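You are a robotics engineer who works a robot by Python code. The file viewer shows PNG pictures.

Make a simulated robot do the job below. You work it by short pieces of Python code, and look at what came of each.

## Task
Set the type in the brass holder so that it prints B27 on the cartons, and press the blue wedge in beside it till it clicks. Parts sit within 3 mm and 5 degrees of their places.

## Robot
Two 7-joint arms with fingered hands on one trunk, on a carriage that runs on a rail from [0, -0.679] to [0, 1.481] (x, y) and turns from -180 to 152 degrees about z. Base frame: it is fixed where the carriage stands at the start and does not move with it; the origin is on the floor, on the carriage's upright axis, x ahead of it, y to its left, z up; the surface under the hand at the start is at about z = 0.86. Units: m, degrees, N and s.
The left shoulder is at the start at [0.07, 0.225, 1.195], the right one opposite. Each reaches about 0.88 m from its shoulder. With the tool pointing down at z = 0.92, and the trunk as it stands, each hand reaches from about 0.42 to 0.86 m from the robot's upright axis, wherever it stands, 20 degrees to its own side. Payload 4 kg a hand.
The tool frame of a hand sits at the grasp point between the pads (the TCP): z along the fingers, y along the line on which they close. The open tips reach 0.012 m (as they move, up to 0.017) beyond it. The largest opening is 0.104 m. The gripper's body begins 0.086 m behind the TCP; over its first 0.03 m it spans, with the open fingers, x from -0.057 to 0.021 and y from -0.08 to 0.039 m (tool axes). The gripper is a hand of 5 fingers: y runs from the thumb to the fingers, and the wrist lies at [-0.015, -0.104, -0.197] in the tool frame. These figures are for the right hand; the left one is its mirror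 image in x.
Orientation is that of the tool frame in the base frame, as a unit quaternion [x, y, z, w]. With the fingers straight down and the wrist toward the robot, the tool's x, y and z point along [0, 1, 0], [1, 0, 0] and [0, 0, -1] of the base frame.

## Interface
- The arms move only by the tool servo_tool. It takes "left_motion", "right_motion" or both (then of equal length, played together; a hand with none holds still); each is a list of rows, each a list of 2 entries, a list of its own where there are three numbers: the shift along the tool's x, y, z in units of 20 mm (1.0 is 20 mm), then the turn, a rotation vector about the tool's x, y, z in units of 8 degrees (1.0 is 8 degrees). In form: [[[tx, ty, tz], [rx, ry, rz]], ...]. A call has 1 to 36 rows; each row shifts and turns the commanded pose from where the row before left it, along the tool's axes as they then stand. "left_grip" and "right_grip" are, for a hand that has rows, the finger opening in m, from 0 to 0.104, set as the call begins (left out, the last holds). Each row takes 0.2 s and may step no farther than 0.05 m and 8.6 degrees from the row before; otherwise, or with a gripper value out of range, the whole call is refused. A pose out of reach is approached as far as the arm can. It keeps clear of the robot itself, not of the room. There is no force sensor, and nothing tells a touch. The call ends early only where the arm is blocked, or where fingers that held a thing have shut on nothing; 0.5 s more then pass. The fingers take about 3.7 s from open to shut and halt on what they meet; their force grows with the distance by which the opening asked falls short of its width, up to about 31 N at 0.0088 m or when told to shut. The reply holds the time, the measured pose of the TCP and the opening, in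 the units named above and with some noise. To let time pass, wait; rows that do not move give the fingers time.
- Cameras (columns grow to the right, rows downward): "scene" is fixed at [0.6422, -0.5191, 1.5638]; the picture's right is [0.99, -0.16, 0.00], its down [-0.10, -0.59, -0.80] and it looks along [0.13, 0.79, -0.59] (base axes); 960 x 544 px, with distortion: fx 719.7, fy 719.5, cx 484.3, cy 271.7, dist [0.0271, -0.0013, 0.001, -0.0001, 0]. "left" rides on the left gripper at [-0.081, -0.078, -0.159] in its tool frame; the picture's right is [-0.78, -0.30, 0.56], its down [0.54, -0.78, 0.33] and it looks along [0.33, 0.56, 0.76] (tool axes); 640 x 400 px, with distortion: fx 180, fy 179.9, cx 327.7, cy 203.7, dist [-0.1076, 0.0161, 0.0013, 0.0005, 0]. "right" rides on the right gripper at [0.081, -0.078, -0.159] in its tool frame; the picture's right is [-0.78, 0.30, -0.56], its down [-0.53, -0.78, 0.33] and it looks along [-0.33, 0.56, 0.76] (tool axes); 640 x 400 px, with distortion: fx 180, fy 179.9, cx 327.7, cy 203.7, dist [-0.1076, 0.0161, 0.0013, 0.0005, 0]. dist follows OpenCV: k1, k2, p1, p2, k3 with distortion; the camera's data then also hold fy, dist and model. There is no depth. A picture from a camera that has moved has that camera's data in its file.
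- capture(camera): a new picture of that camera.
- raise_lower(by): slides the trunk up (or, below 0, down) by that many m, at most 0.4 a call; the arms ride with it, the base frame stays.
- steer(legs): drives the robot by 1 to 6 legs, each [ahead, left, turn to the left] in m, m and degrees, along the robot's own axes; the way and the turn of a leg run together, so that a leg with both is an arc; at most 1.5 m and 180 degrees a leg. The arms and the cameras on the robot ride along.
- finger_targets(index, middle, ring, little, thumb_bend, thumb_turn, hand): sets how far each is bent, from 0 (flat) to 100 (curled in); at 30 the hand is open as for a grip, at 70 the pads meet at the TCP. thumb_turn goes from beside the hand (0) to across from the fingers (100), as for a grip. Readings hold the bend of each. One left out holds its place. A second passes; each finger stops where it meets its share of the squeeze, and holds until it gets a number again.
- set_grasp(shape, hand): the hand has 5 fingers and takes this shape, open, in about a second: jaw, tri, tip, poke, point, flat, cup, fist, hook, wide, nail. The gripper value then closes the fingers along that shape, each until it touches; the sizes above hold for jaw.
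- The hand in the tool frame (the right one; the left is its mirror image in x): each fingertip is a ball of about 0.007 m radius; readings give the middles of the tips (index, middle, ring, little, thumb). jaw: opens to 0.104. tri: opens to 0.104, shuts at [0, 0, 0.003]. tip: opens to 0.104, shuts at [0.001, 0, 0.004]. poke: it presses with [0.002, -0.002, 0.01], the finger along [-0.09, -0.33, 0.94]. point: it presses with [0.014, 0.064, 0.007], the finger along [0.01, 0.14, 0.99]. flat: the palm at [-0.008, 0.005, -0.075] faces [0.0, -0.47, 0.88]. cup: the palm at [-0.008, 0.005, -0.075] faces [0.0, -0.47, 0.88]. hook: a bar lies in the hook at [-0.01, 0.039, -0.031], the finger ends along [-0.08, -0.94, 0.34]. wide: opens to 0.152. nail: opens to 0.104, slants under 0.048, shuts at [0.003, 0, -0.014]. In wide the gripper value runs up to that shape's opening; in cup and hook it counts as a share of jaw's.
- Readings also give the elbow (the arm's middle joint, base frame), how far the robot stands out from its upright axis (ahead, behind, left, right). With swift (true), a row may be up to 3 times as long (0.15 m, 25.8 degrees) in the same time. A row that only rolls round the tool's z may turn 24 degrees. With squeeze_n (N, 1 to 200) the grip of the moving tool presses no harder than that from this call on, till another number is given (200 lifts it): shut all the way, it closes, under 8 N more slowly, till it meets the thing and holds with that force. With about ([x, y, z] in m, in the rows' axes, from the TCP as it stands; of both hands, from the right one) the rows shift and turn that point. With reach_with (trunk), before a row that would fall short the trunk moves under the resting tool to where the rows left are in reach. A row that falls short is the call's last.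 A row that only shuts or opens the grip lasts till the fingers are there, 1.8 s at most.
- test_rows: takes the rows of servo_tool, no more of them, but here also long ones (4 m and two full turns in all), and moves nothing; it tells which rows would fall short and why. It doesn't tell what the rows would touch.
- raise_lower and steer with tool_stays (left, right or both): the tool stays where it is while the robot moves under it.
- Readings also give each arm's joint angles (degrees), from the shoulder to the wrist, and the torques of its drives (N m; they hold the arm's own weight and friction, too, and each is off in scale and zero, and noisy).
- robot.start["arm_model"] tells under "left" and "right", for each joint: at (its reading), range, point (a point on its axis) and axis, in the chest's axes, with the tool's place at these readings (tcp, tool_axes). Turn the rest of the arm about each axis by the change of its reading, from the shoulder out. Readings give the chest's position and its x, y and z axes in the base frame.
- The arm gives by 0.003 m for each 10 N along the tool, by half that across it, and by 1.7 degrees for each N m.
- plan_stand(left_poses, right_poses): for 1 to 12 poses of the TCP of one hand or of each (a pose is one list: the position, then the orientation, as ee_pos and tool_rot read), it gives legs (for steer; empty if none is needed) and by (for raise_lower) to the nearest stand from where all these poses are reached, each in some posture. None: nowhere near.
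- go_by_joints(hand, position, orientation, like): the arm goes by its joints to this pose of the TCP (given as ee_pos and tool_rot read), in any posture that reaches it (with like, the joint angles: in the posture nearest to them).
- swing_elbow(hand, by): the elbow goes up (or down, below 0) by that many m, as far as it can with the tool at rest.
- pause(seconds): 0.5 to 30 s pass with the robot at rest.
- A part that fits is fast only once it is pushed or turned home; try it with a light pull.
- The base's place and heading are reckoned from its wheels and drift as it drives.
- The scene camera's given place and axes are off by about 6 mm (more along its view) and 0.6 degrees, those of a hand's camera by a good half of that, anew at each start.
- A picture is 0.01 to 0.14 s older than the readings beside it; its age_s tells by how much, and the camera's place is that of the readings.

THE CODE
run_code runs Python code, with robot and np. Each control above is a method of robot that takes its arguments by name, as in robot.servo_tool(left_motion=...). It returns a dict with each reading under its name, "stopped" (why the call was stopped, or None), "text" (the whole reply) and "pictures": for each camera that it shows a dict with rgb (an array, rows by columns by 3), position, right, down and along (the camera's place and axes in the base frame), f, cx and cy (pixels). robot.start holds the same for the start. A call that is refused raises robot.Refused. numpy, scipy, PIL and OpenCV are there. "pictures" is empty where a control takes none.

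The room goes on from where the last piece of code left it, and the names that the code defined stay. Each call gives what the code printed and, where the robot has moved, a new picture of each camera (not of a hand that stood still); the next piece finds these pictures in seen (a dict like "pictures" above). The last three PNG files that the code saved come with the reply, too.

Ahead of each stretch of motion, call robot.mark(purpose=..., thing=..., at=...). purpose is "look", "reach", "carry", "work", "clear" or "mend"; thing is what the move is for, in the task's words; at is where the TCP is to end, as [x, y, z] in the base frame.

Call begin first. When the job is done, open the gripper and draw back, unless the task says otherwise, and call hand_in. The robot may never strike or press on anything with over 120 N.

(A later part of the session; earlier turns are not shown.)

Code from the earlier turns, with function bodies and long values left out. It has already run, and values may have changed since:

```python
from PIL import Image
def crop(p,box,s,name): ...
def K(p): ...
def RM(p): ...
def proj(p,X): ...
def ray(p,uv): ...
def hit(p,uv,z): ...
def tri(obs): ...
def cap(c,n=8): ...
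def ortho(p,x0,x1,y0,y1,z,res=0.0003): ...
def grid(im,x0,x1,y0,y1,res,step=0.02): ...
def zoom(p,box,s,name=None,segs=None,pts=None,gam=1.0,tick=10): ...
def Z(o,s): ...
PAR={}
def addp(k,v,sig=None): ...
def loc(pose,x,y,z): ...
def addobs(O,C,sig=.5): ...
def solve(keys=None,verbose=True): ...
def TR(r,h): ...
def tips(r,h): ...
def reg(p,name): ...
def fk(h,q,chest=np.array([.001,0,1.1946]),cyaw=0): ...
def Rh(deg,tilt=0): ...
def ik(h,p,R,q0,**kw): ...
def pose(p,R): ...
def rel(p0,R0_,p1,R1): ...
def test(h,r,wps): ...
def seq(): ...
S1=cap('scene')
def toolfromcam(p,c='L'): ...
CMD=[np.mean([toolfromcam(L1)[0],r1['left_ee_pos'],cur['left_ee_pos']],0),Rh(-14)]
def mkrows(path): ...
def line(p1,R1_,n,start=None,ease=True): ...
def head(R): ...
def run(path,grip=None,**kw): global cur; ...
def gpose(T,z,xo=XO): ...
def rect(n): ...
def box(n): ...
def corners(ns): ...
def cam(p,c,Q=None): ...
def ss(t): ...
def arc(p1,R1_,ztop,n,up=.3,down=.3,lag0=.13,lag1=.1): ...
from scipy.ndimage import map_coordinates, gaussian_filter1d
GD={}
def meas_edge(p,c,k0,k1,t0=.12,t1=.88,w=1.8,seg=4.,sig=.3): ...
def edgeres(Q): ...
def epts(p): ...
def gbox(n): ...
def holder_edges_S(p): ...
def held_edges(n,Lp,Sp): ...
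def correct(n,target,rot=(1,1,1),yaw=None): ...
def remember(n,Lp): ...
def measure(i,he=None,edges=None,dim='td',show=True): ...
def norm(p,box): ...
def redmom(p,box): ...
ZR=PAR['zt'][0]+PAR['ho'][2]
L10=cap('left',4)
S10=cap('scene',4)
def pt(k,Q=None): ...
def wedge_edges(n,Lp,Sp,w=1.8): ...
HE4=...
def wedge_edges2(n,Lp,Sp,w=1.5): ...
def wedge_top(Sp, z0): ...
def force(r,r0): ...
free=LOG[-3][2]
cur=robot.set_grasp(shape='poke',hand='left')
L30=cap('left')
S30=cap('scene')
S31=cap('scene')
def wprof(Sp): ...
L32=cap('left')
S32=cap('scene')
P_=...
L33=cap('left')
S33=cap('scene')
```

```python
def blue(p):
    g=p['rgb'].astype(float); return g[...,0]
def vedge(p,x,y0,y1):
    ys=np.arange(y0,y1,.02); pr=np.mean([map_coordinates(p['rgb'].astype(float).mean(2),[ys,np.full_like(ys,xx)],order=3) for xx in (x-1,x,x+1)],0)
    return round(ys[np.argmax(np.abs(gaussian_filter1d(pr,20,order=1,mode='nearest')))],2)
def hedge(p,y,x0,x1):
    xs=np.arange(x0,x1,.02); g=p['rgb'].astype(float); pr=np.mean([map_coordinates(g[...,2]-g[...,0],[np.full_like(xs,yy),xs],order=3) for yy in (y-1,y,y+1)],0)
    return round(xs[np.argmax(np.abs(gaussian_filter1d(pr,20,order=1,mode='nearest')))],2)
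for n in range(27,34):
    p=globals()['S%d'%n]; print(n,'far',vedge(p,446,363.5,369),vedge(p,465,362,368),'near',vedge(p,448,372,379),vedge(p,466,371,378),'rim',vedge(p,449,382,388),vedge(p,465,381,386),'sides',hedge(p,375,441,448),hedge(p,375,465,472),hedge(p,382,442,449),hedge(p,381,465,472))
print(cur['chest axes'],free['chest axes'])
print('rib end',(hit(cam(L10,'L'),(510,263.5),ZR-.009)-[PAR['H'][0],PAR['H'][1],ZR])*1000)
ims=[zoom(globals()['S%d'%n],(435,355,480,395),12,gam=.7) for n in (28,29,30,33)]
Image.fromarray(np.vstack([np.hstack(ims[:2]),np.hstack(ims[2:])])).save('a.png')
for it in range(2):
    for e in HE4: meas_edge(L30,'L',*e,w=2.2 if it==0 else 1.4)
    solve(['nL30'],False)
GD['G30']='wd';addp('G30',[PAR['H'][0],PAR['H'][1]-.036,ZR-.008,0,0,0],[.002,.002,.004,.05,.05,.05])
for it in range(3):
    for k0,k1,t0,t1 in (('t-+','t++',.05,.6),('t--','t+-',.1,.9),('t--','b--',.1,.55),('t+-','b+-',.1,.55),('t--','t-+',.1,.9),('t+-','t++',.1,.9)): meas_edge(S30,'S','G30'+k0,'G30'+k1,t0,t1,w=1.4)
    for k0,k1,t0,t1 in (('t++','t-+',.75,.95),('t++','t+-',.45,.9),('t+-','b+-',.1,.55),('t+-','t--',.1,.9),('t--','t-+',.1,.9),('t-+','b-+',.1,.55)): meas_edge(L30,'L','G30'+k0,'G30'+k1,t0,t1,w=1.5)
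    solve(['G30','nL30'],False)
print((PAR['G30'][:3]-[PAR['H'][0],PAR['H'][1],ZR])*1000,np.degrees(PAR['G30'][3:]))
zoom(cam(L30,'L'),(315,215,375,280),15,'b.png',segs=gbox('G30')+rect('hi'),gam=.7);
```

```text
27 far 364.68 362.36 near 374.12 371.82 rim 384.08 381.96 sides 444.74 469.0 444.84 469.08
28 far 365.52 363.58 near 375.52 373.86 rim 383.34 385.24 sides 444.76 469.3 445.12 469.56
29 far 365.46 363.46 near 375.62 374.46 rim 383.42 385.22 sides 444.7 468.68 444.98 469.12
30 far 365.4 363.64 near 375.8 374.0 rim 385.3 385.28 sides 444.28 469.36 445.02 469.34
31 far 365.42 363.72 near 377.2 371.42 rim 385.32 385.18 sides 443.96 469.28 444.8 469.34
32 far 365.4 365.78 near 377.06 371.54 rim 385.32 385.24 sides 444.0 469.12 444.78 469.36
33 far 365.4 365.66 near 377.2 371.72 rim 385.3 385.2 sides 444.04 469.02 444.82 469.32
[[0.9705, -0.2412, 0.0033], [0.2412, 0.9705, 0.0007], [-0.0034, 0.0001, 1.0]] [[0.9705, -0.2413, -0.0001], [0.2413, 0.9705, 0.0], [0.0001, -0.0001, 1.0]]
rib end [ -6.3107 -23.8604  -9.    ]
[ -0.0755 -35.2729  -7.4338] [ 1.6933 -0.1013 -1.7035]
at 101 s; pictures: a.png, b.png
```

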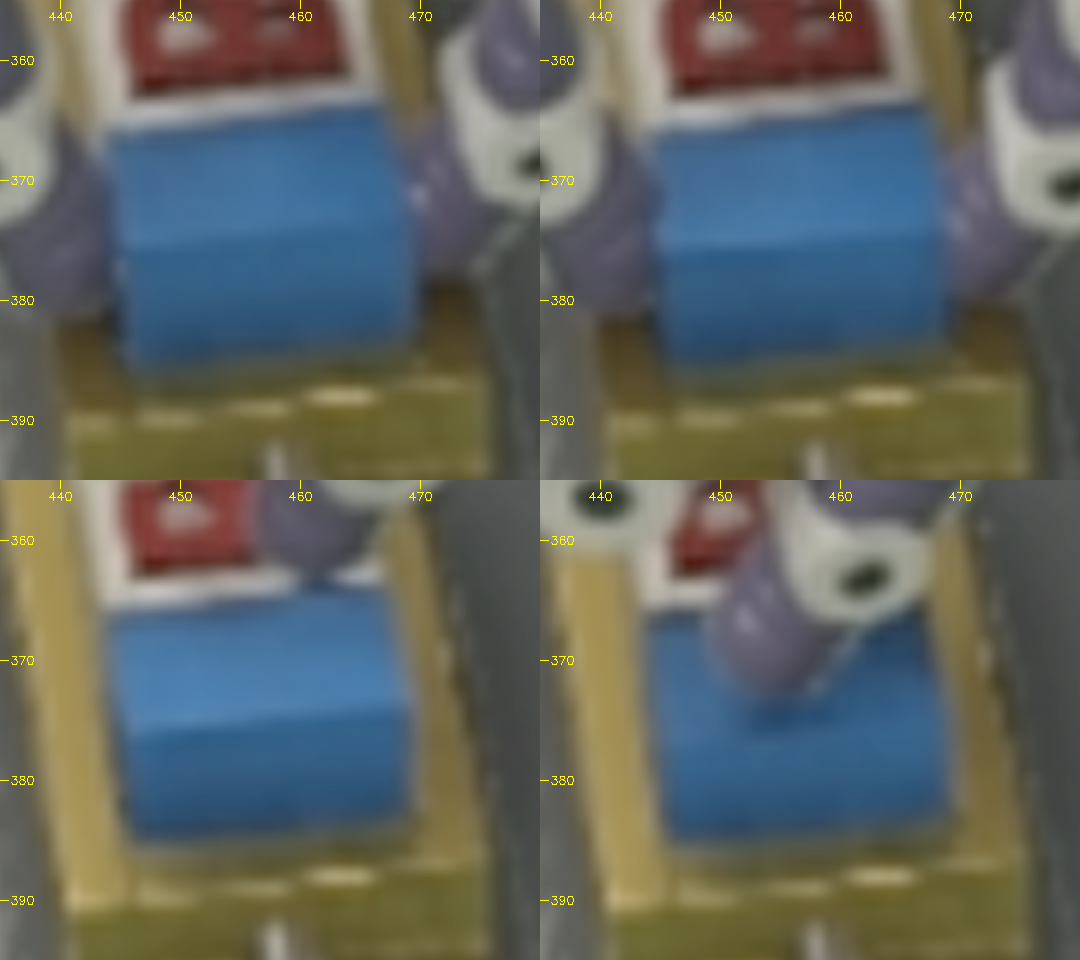

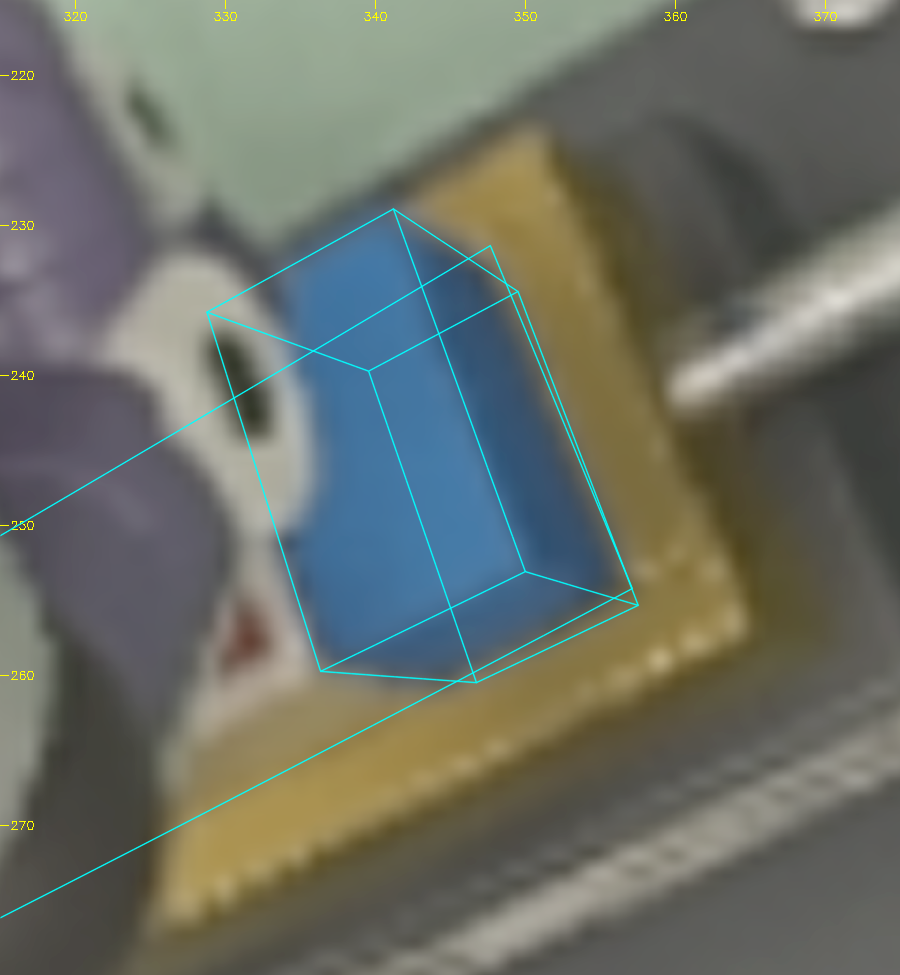

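```python
run(line(CMD[0]+[-.0015,.0008,-.0085],CMD[1],5,ease=False))
print('force',force(cur,free),tips(cur,'left')[0])
L34=cap('left');S34=cap('scene');print(wedge_top(S34,.014),wprof(S34))
zoom(cam(L34,'L'),(290,195,390,285),10,'a.png',gam=.7);
zoom(cam(S34,'S'),(420,320,500,405),11,'b.png',pts=list(tips(cur,'left')),gam=.8);
```

```text
stopped None | t 102.4 cmd [0.7169 0.1341 0.9035] meas-cmd mm [ 5.8  2.3 29.4] rot err [-1.05 -1.86  0.32] open 0.0
 tips [[-0.0039, -0.007, 0.0001], [0.0093, -0.0048, -0.0471], [-0.0068, -0.003, -0.0403]] q [102.2, 47.0, -120.9, 88.1, 60.2, -48.8, 73.0] tq [-11.78, -5.34, -8.29, 8.2, 4.4, -0.92, -0.39] chest [-0.005, 0.0, 1.1949]
force [-10.9  -6.4 -42.5] [0.7157 0.1325 0.9326]
14.8 [59 61 63 65 67 68 69 70 71 73 74 74 73 71 70]
at 102 s; pictures: scene, a.png, b.png
```

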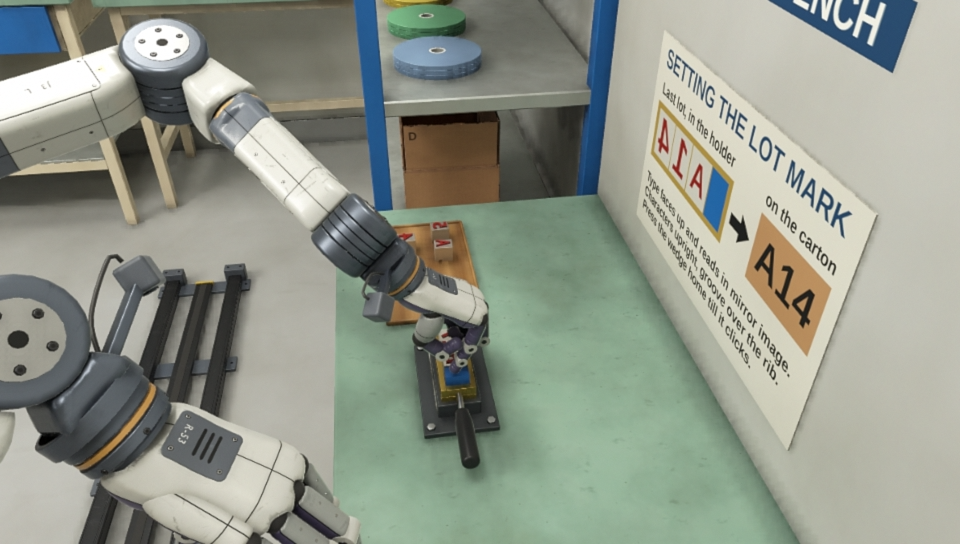

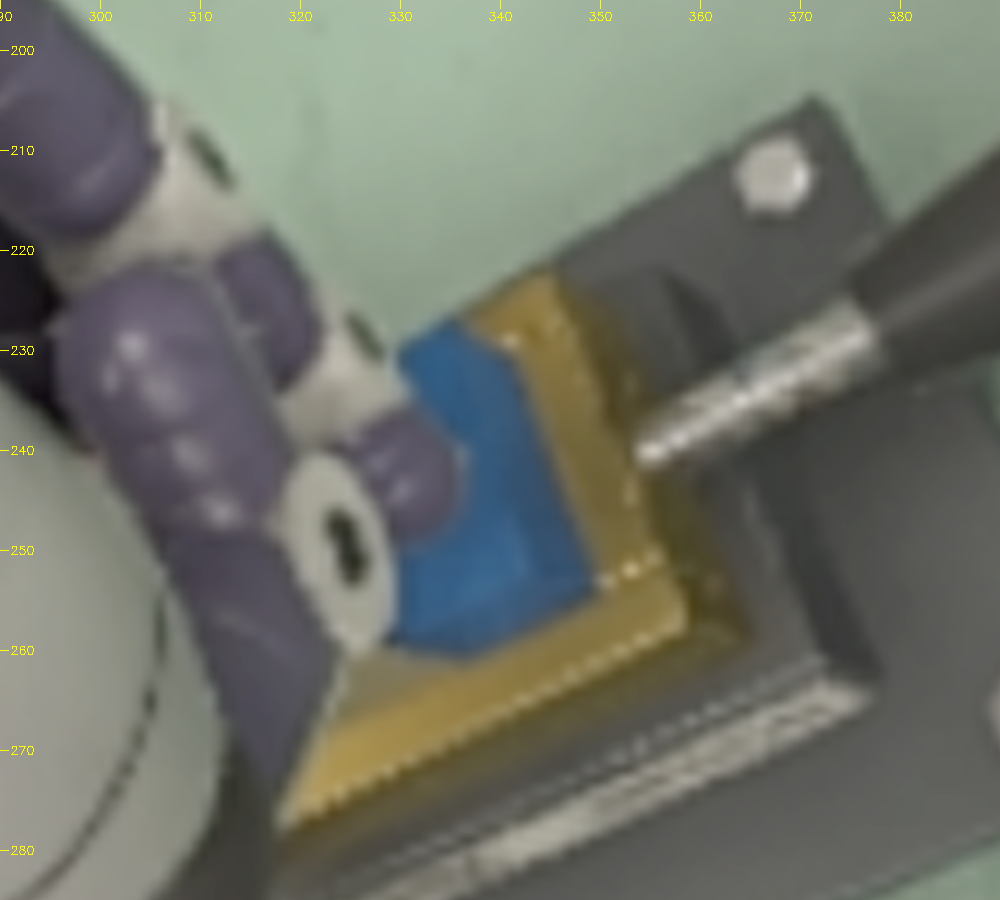

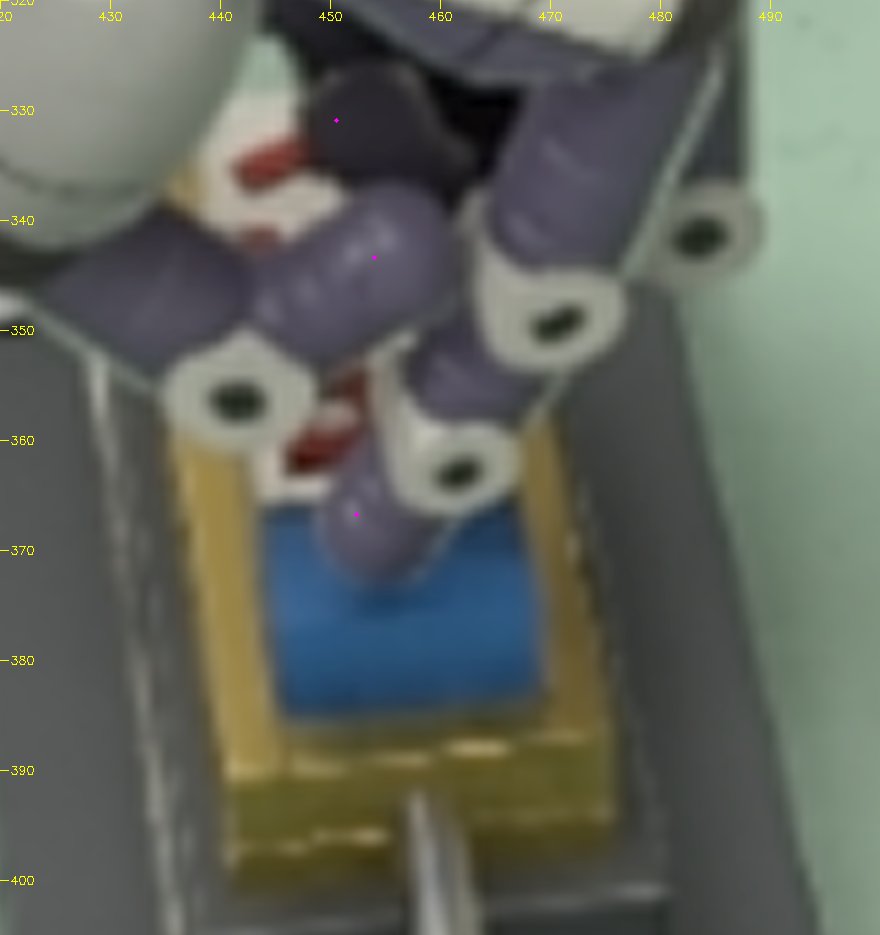

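```python
robot.mark(purpose='clear',thing='blue wedge',at=[.7218,.1322,.948])
R=CMD[1]
run([(np.array(p),R) for p in ([.7176,.1337,.908],[.7184,.1333,.916],[.7184,.1333,.926],[.7184,.1333,.936],[.7200,.1328,.944],[.7218,.1322,.948])])
cur=robot.set_grasp(shape='tip',hand='left'); print(cur['left_fingertips'])
L35=cap('left');S35=cap('scene');reg(L35,'L35')
print(wedge_top(S35,.014),wprof(S35))
for n in (30,35):
    p=globals()['S%d'%n]; print(n,'far',vedge(p,446,363.5,369),vedge(p,465,362,368),'near',vedge(p,448,372,379),vedge(p,466,371,378),'sides',hedge(p,375,441,448),hedge(p,375,465,472),hedge(p,382,442,449),hedge(p,381,465,472))
zoom(cam(L35,'L'),(295,205,385,290),11,'a.png',gam=.7);
zoom(cam(S35,'S'),(420,320,500,405),11,'b.png',gam=.8);
```

```text
stopped None | t 104.1 cmd [0.7218 0.1322 0.948 ] meas-cmd mm [-0.5  1.4  1. ] rot err [0. 0. 0.] open 0.0
 tips [[-0.0025, -0.002, 0.0016], [0.0093, -0.0048, -0.0471], [-0.0068, -0.003, -0.0403]] q [104.1, 47.1, -119.5, 88.6, 64.1, -52.3, 69.2] tq [16.6, -2.82, 6.14, -1.33, -0.53, 0.32, 0.07] chest [0.0011, 0.0003, 1.195]
[[-0.0004, 0.0524, 0.0032], [0.0093, -0.0048, -0.0471], [0.0243, -0.0066, -0.0548], [0.0364, -0.0096, -0.0616], [-0.0009, -0.0569, 0.0025]]
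14.5 [ 58  60  62  64  65  66  67  71  80  95 107 109 108 107 106]
30 far 365.4 363.64 near 375.8 374.0 sides 444.28 469.36 445.02 469.34
35 far 365.38 363.54 near 376.74 374.66 sides 444.02 469.26 444.8 469.3
at 106 s; pictures: scene, right, left, a.png, b.png
```

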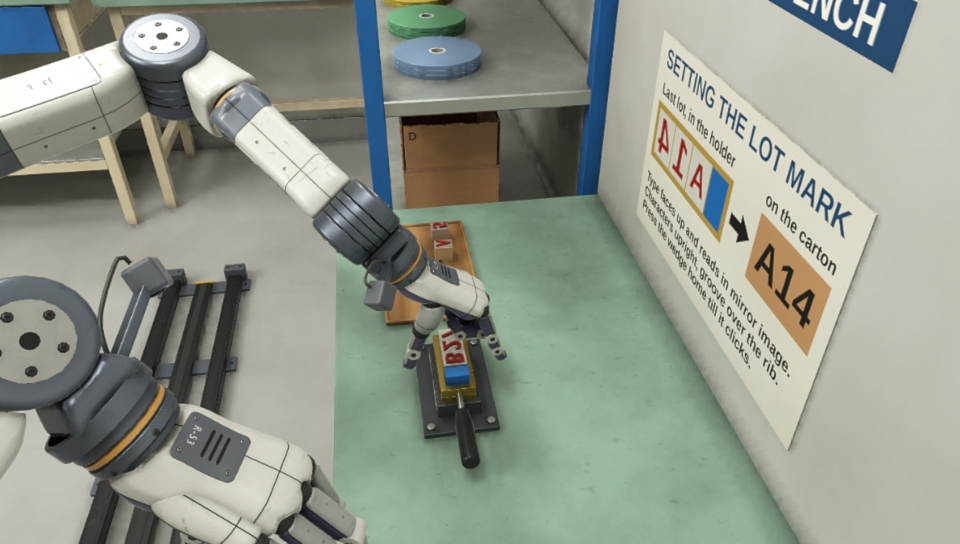

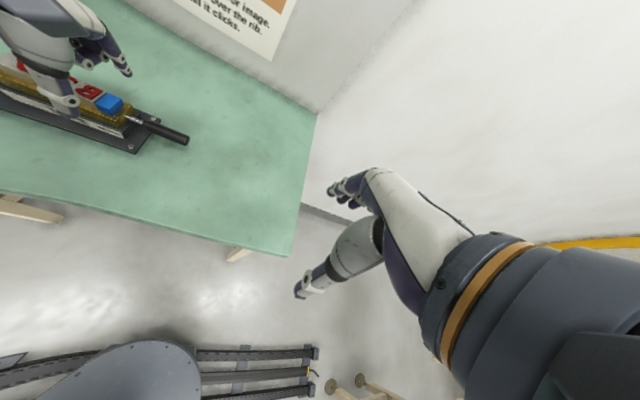

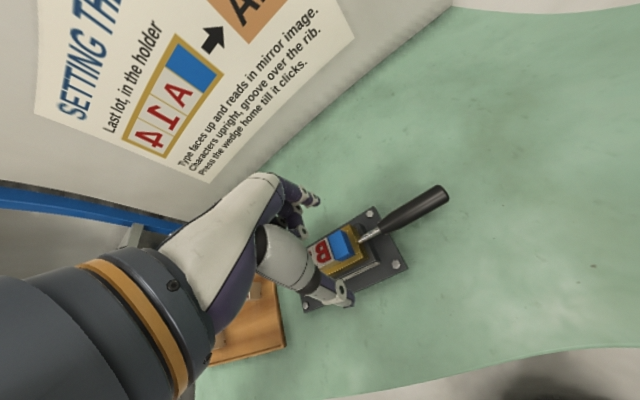

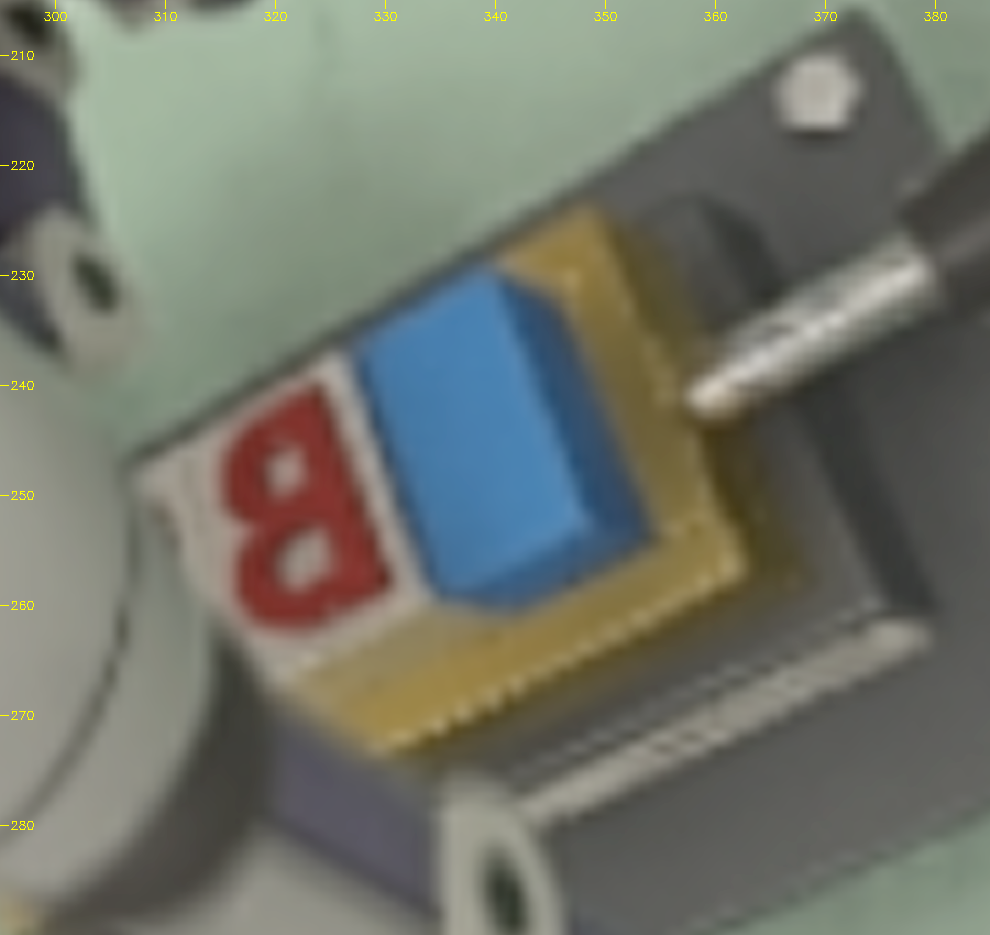

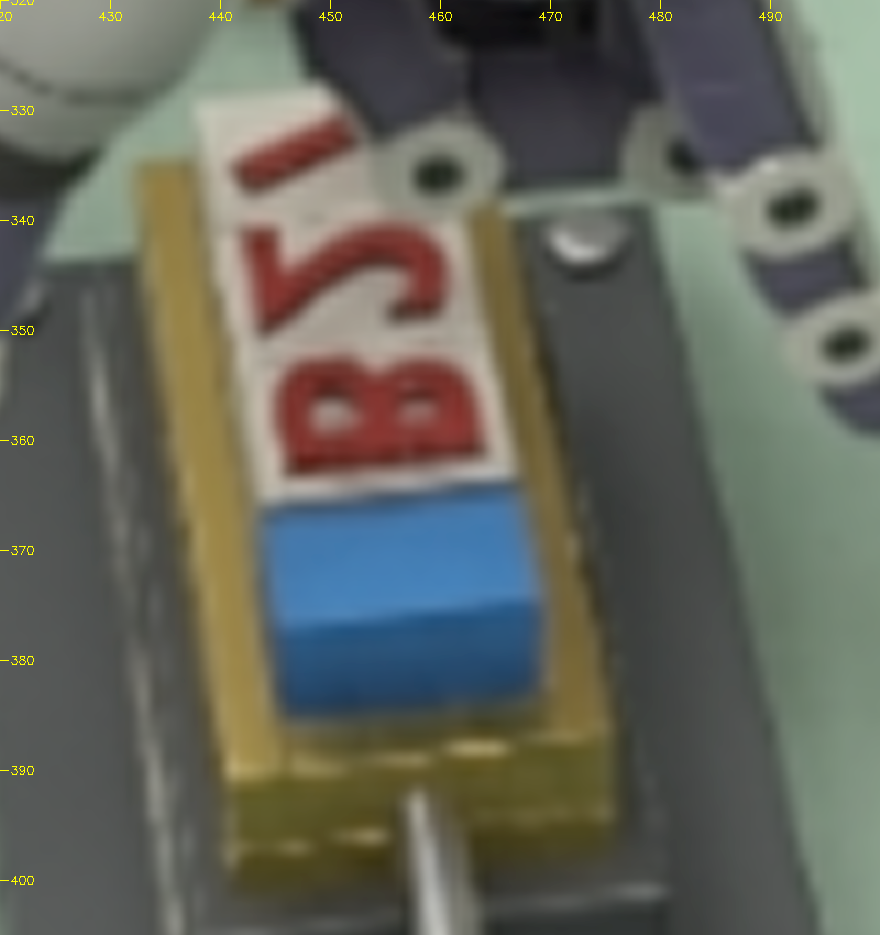

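```python
R=CMD[1];p=np.array([.7218,.1318,.9212])
robot.mark(purpose='reach',thing='blue wedge',at=p.tolist())
run(line(p,R,9),grip=.040)
robot.mark(purpose='work',thing='blue wedge (light pull to check it)',at=(p+[0,0,.004]).tolist())
run([(p,R)]*2,grip=0.0,squeeze_n=4)
r_b=cur;L36=cap('left');S36=cap('scene');print(wedge_top(S36,.015),wprof(S36))
if cur['left_opening']<.0305:
    run(line(p+[0,0,.004],R,4))
    print('force',force(cur,r_b))
L37=cap('left');S37=cap('scene');print(wedge_top(S37,.016),wprof(S37))
Image.fromarray(np.hstack([zoom(q,(425,345,490,400),9,gam=.7) for q in (S36,S37)])).save('a.png')
Image.fromarray(np.hstack([zoom(q,(298,205,365,275),9,gam=.7) for q in (L36,L37)])).save('b.png')
```

```text
stopped None | t 108.2 cmd [0.7218 0.1318 0.9212] meas-cmd mm [-1.   1.3  0.8] rot err [0. 0. 0.] open 0.0415
 tips [[-0.0003, 0.0275, 0.0038], [0.0093, -0.0048, -0.0471], [0.0004, -0.0286, 0.0026]] q [101.7, 46.3, -121.0, 87.9, 61.5, -49.8, 71.9] tq [16.92, -1.6, 6.1, -1.51, -0.55, 0.32, 0.08] chest [0.001, 0.0003, 1.1953]
stopped None | t 110.0 cmd [0.7218 0.1318 0.9212] meas-cmd mm [-1.1  1.7  0.9] rot err [0. 0. 0.] open 0.0276
 tips [[-0.0002, 0.0191, 0.0043], [0.0096, -0.003, -0.0543], [0.0003, -0.022, 0.0025]] q [101.7, 46.3, -121.0, 87.9, 61.5, -49.8, 72.0] tq [17.15, -2.08, 6.03, -1.11, -0.41, 0.22, 0.06] chest [0.001, 0.0004, 1.1953]
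14.5 [58 61 63 64 65 66 67 68 71 75 79 80 79 79 77]
stopped None | t 111.1 cmd [0.7218 0.1318 0.9252] meas-cmd mm [ 0.4  3.3 -0.9] rot err [-0.08  0.08  0.  ] open 0.0271
 tips [[-0.0002, 0.0191, 0.0043], [0.0086, -0.0035, -0.0545], [0.0003, -0.022, 0.0025]] q [102.0, 46.5, -120.9, 88.1, 61.7, -50.1, 71.7] tq [19.84, -1.64, 7.47, -1.6, -0.74, 0.32, 0.04] chest [0.0016, 0.0004, 1.1952]
force [-0.7  1.   4.9]
14.5 [59 61 62 64 64 64 64 66 69 74 79 80 80 79 79]
at 111 s; pictures: scene, left, a.png, b.png
```

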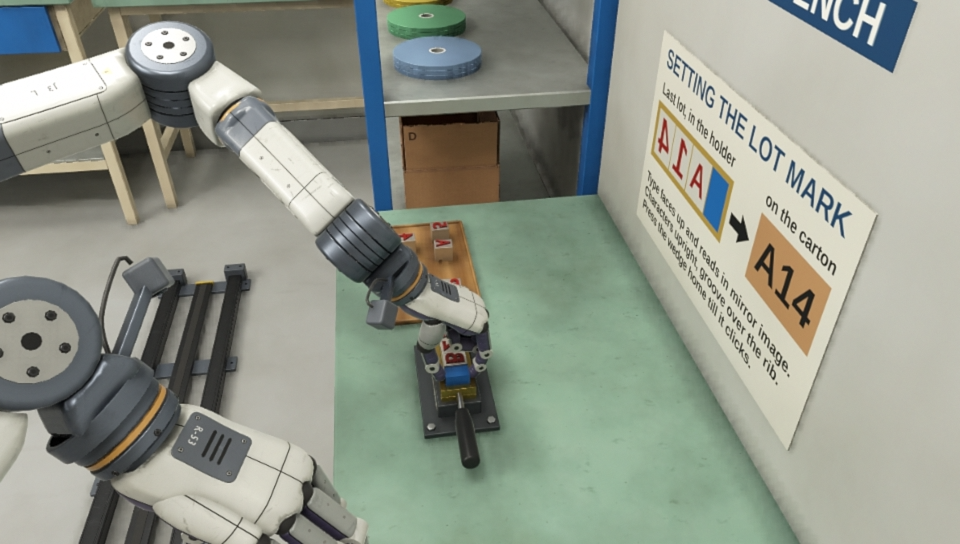

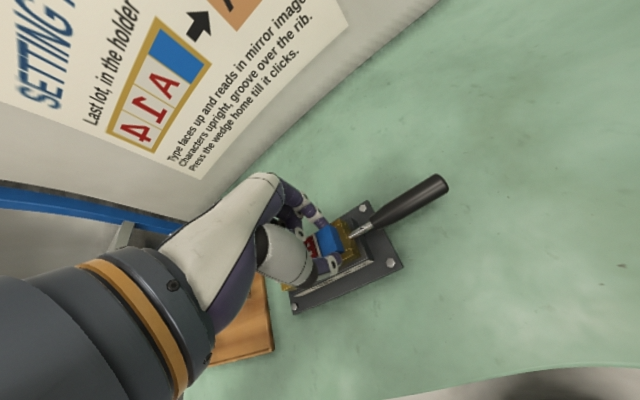

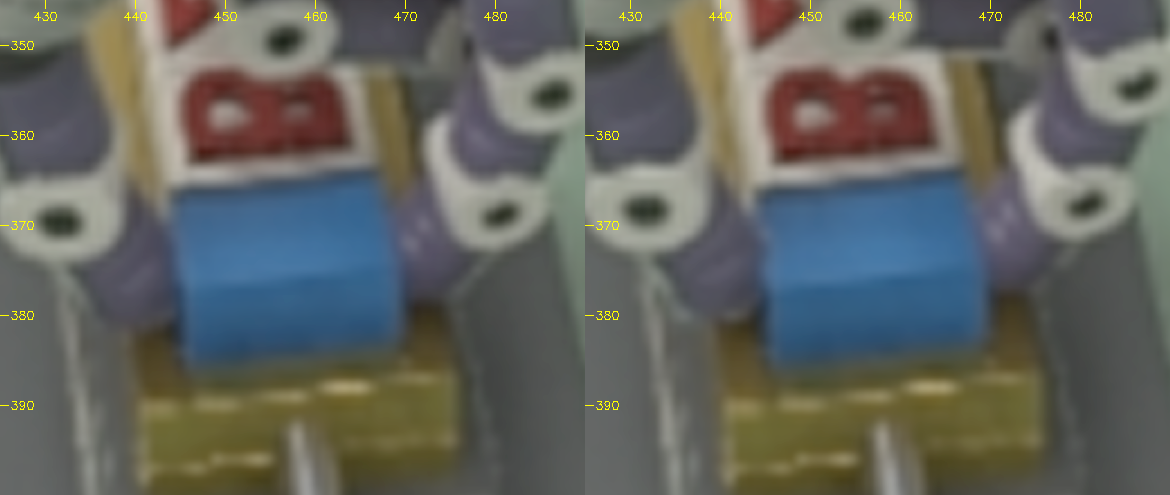

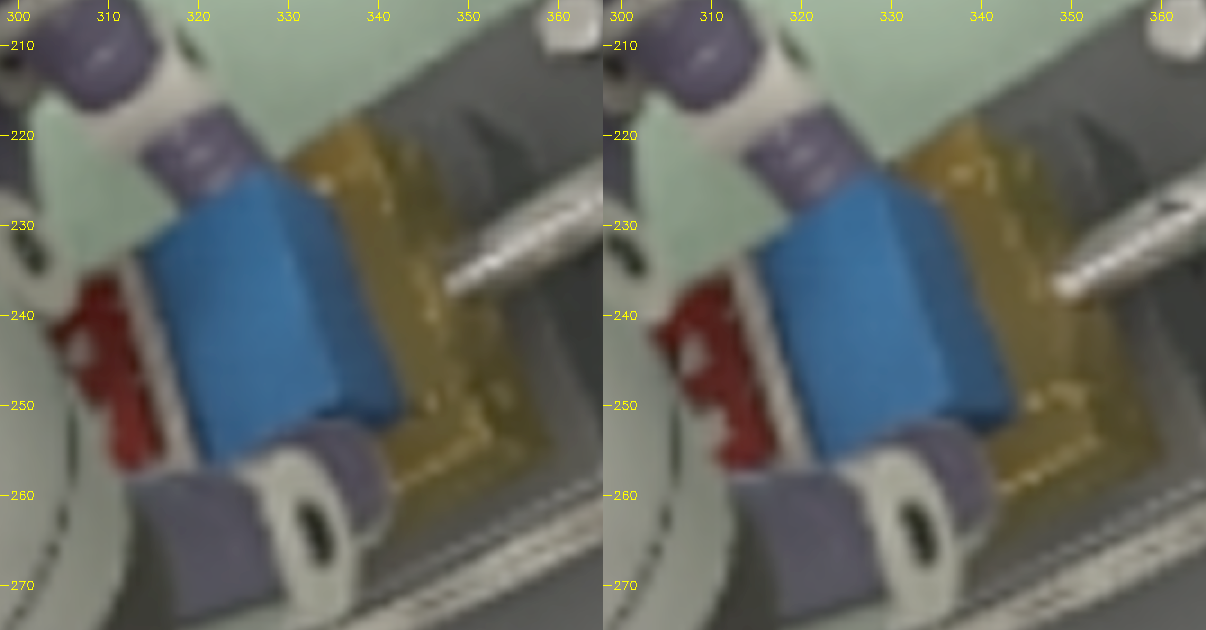

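```python
pe=np.array([.60,.20,1.07])
robot.mark(purpose='clear',thing='blue wedge',at=pe.tolist())
run([(CMD[0],CMD[1])],grip=.046,squeeze_n=200)
run(arc(pe,Rh(0),1.07,14,up=1.0,down=.01,lag0=.28,lag1=0),grip=.1)
L38=cap('left');S38=cap('scene');print(wedge_top(S38,.015))
a=(.68,.76,.09,.25)
o=ortho(cam(S38,'S'),*a,ZR+.0165,.0002)
Image.fromarray(np.vstack([o,o[:,::-1]])).save('a.png')
Image.fromarray(np.hstack([zoom(q,(370,205,510,480),4) for q in (S1,S38)])).save('b.png')
```

```text
stopped None | t 112.6 cmd [0.7218 0.1318 0.9252] meas-cmd mm [0.1 1.1 0.3] rot err [0. 0. 0.] open 0.0455
 tips [[-0.0001, 0.0302, 0.0052], [0.0093, -0.0033, -0.0463], [0.0006, -0.0318, 0.0033]] q [102.0, 46.4, -120.8, 88.0, 61.9, -50.1, 71.5] tq [16.97, -2.36, 6.01, -1.22, -0.47, 0.24, 0.06] chest [0.001, 0.0004, 1.1953]
stopped None | t 115.8 cmd [0.6  0.2  1.07] meas-cmd mm [0.1 0.1 0.1] rot err [-0.08 -0.08  0.  ] open 0.0964
 tips [[0.0004, 0.0561, 0.0029], [0.0093, -0.0033, -0.0463], [-0.0002, -0.058, 0.0019]] q [124.3, 69.8, -116.9, 116.7, 69.9, -71.4, 63.6] tq [11.01, -7.14, 6.24, -1.5, -0.47, 0.25, 0.04] chest [0.0009, 0.0004, 1.1955]
14.5
at 116 s; pictures: scene, left, a.png, b.png
```

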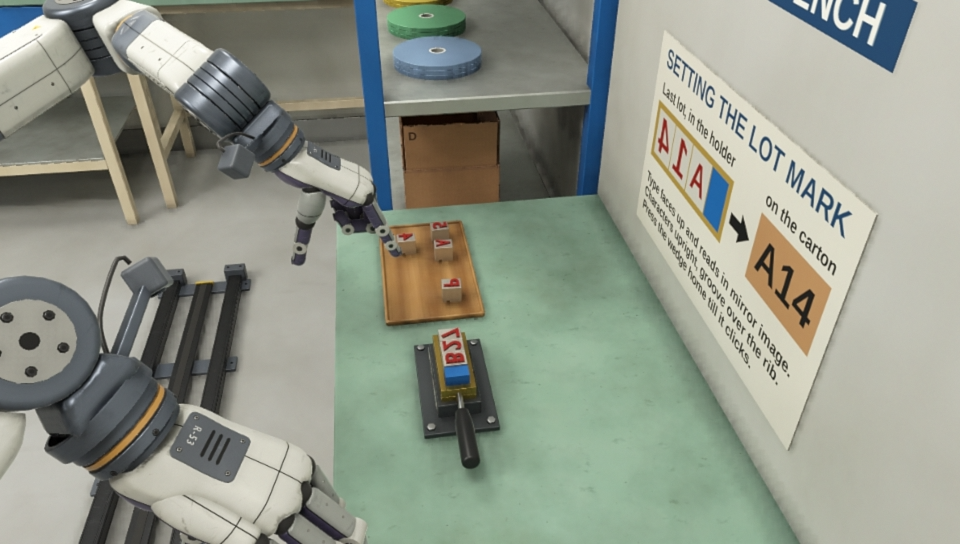

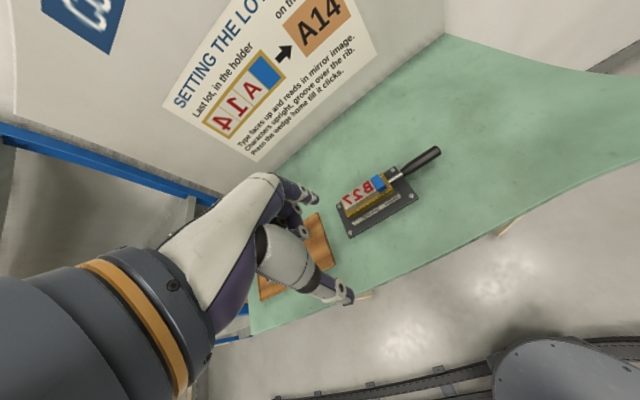

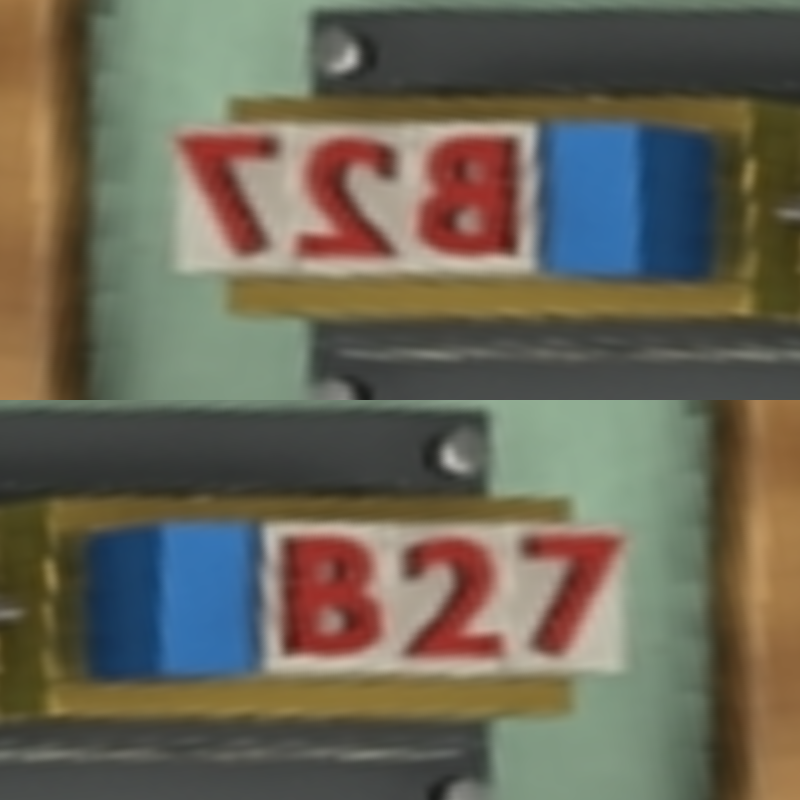

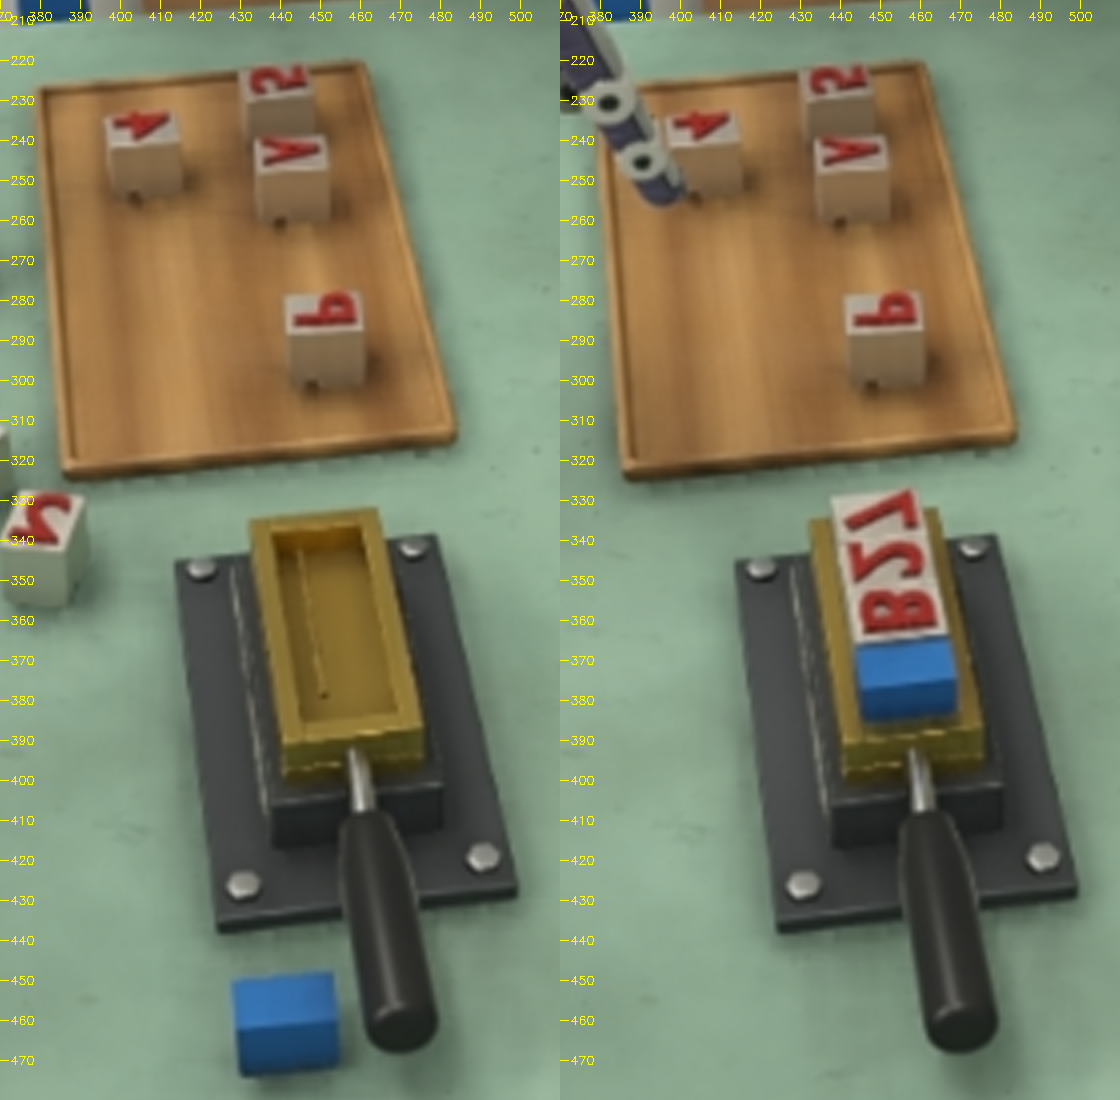

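Request:
hand_in()

```text
Handed in.
```

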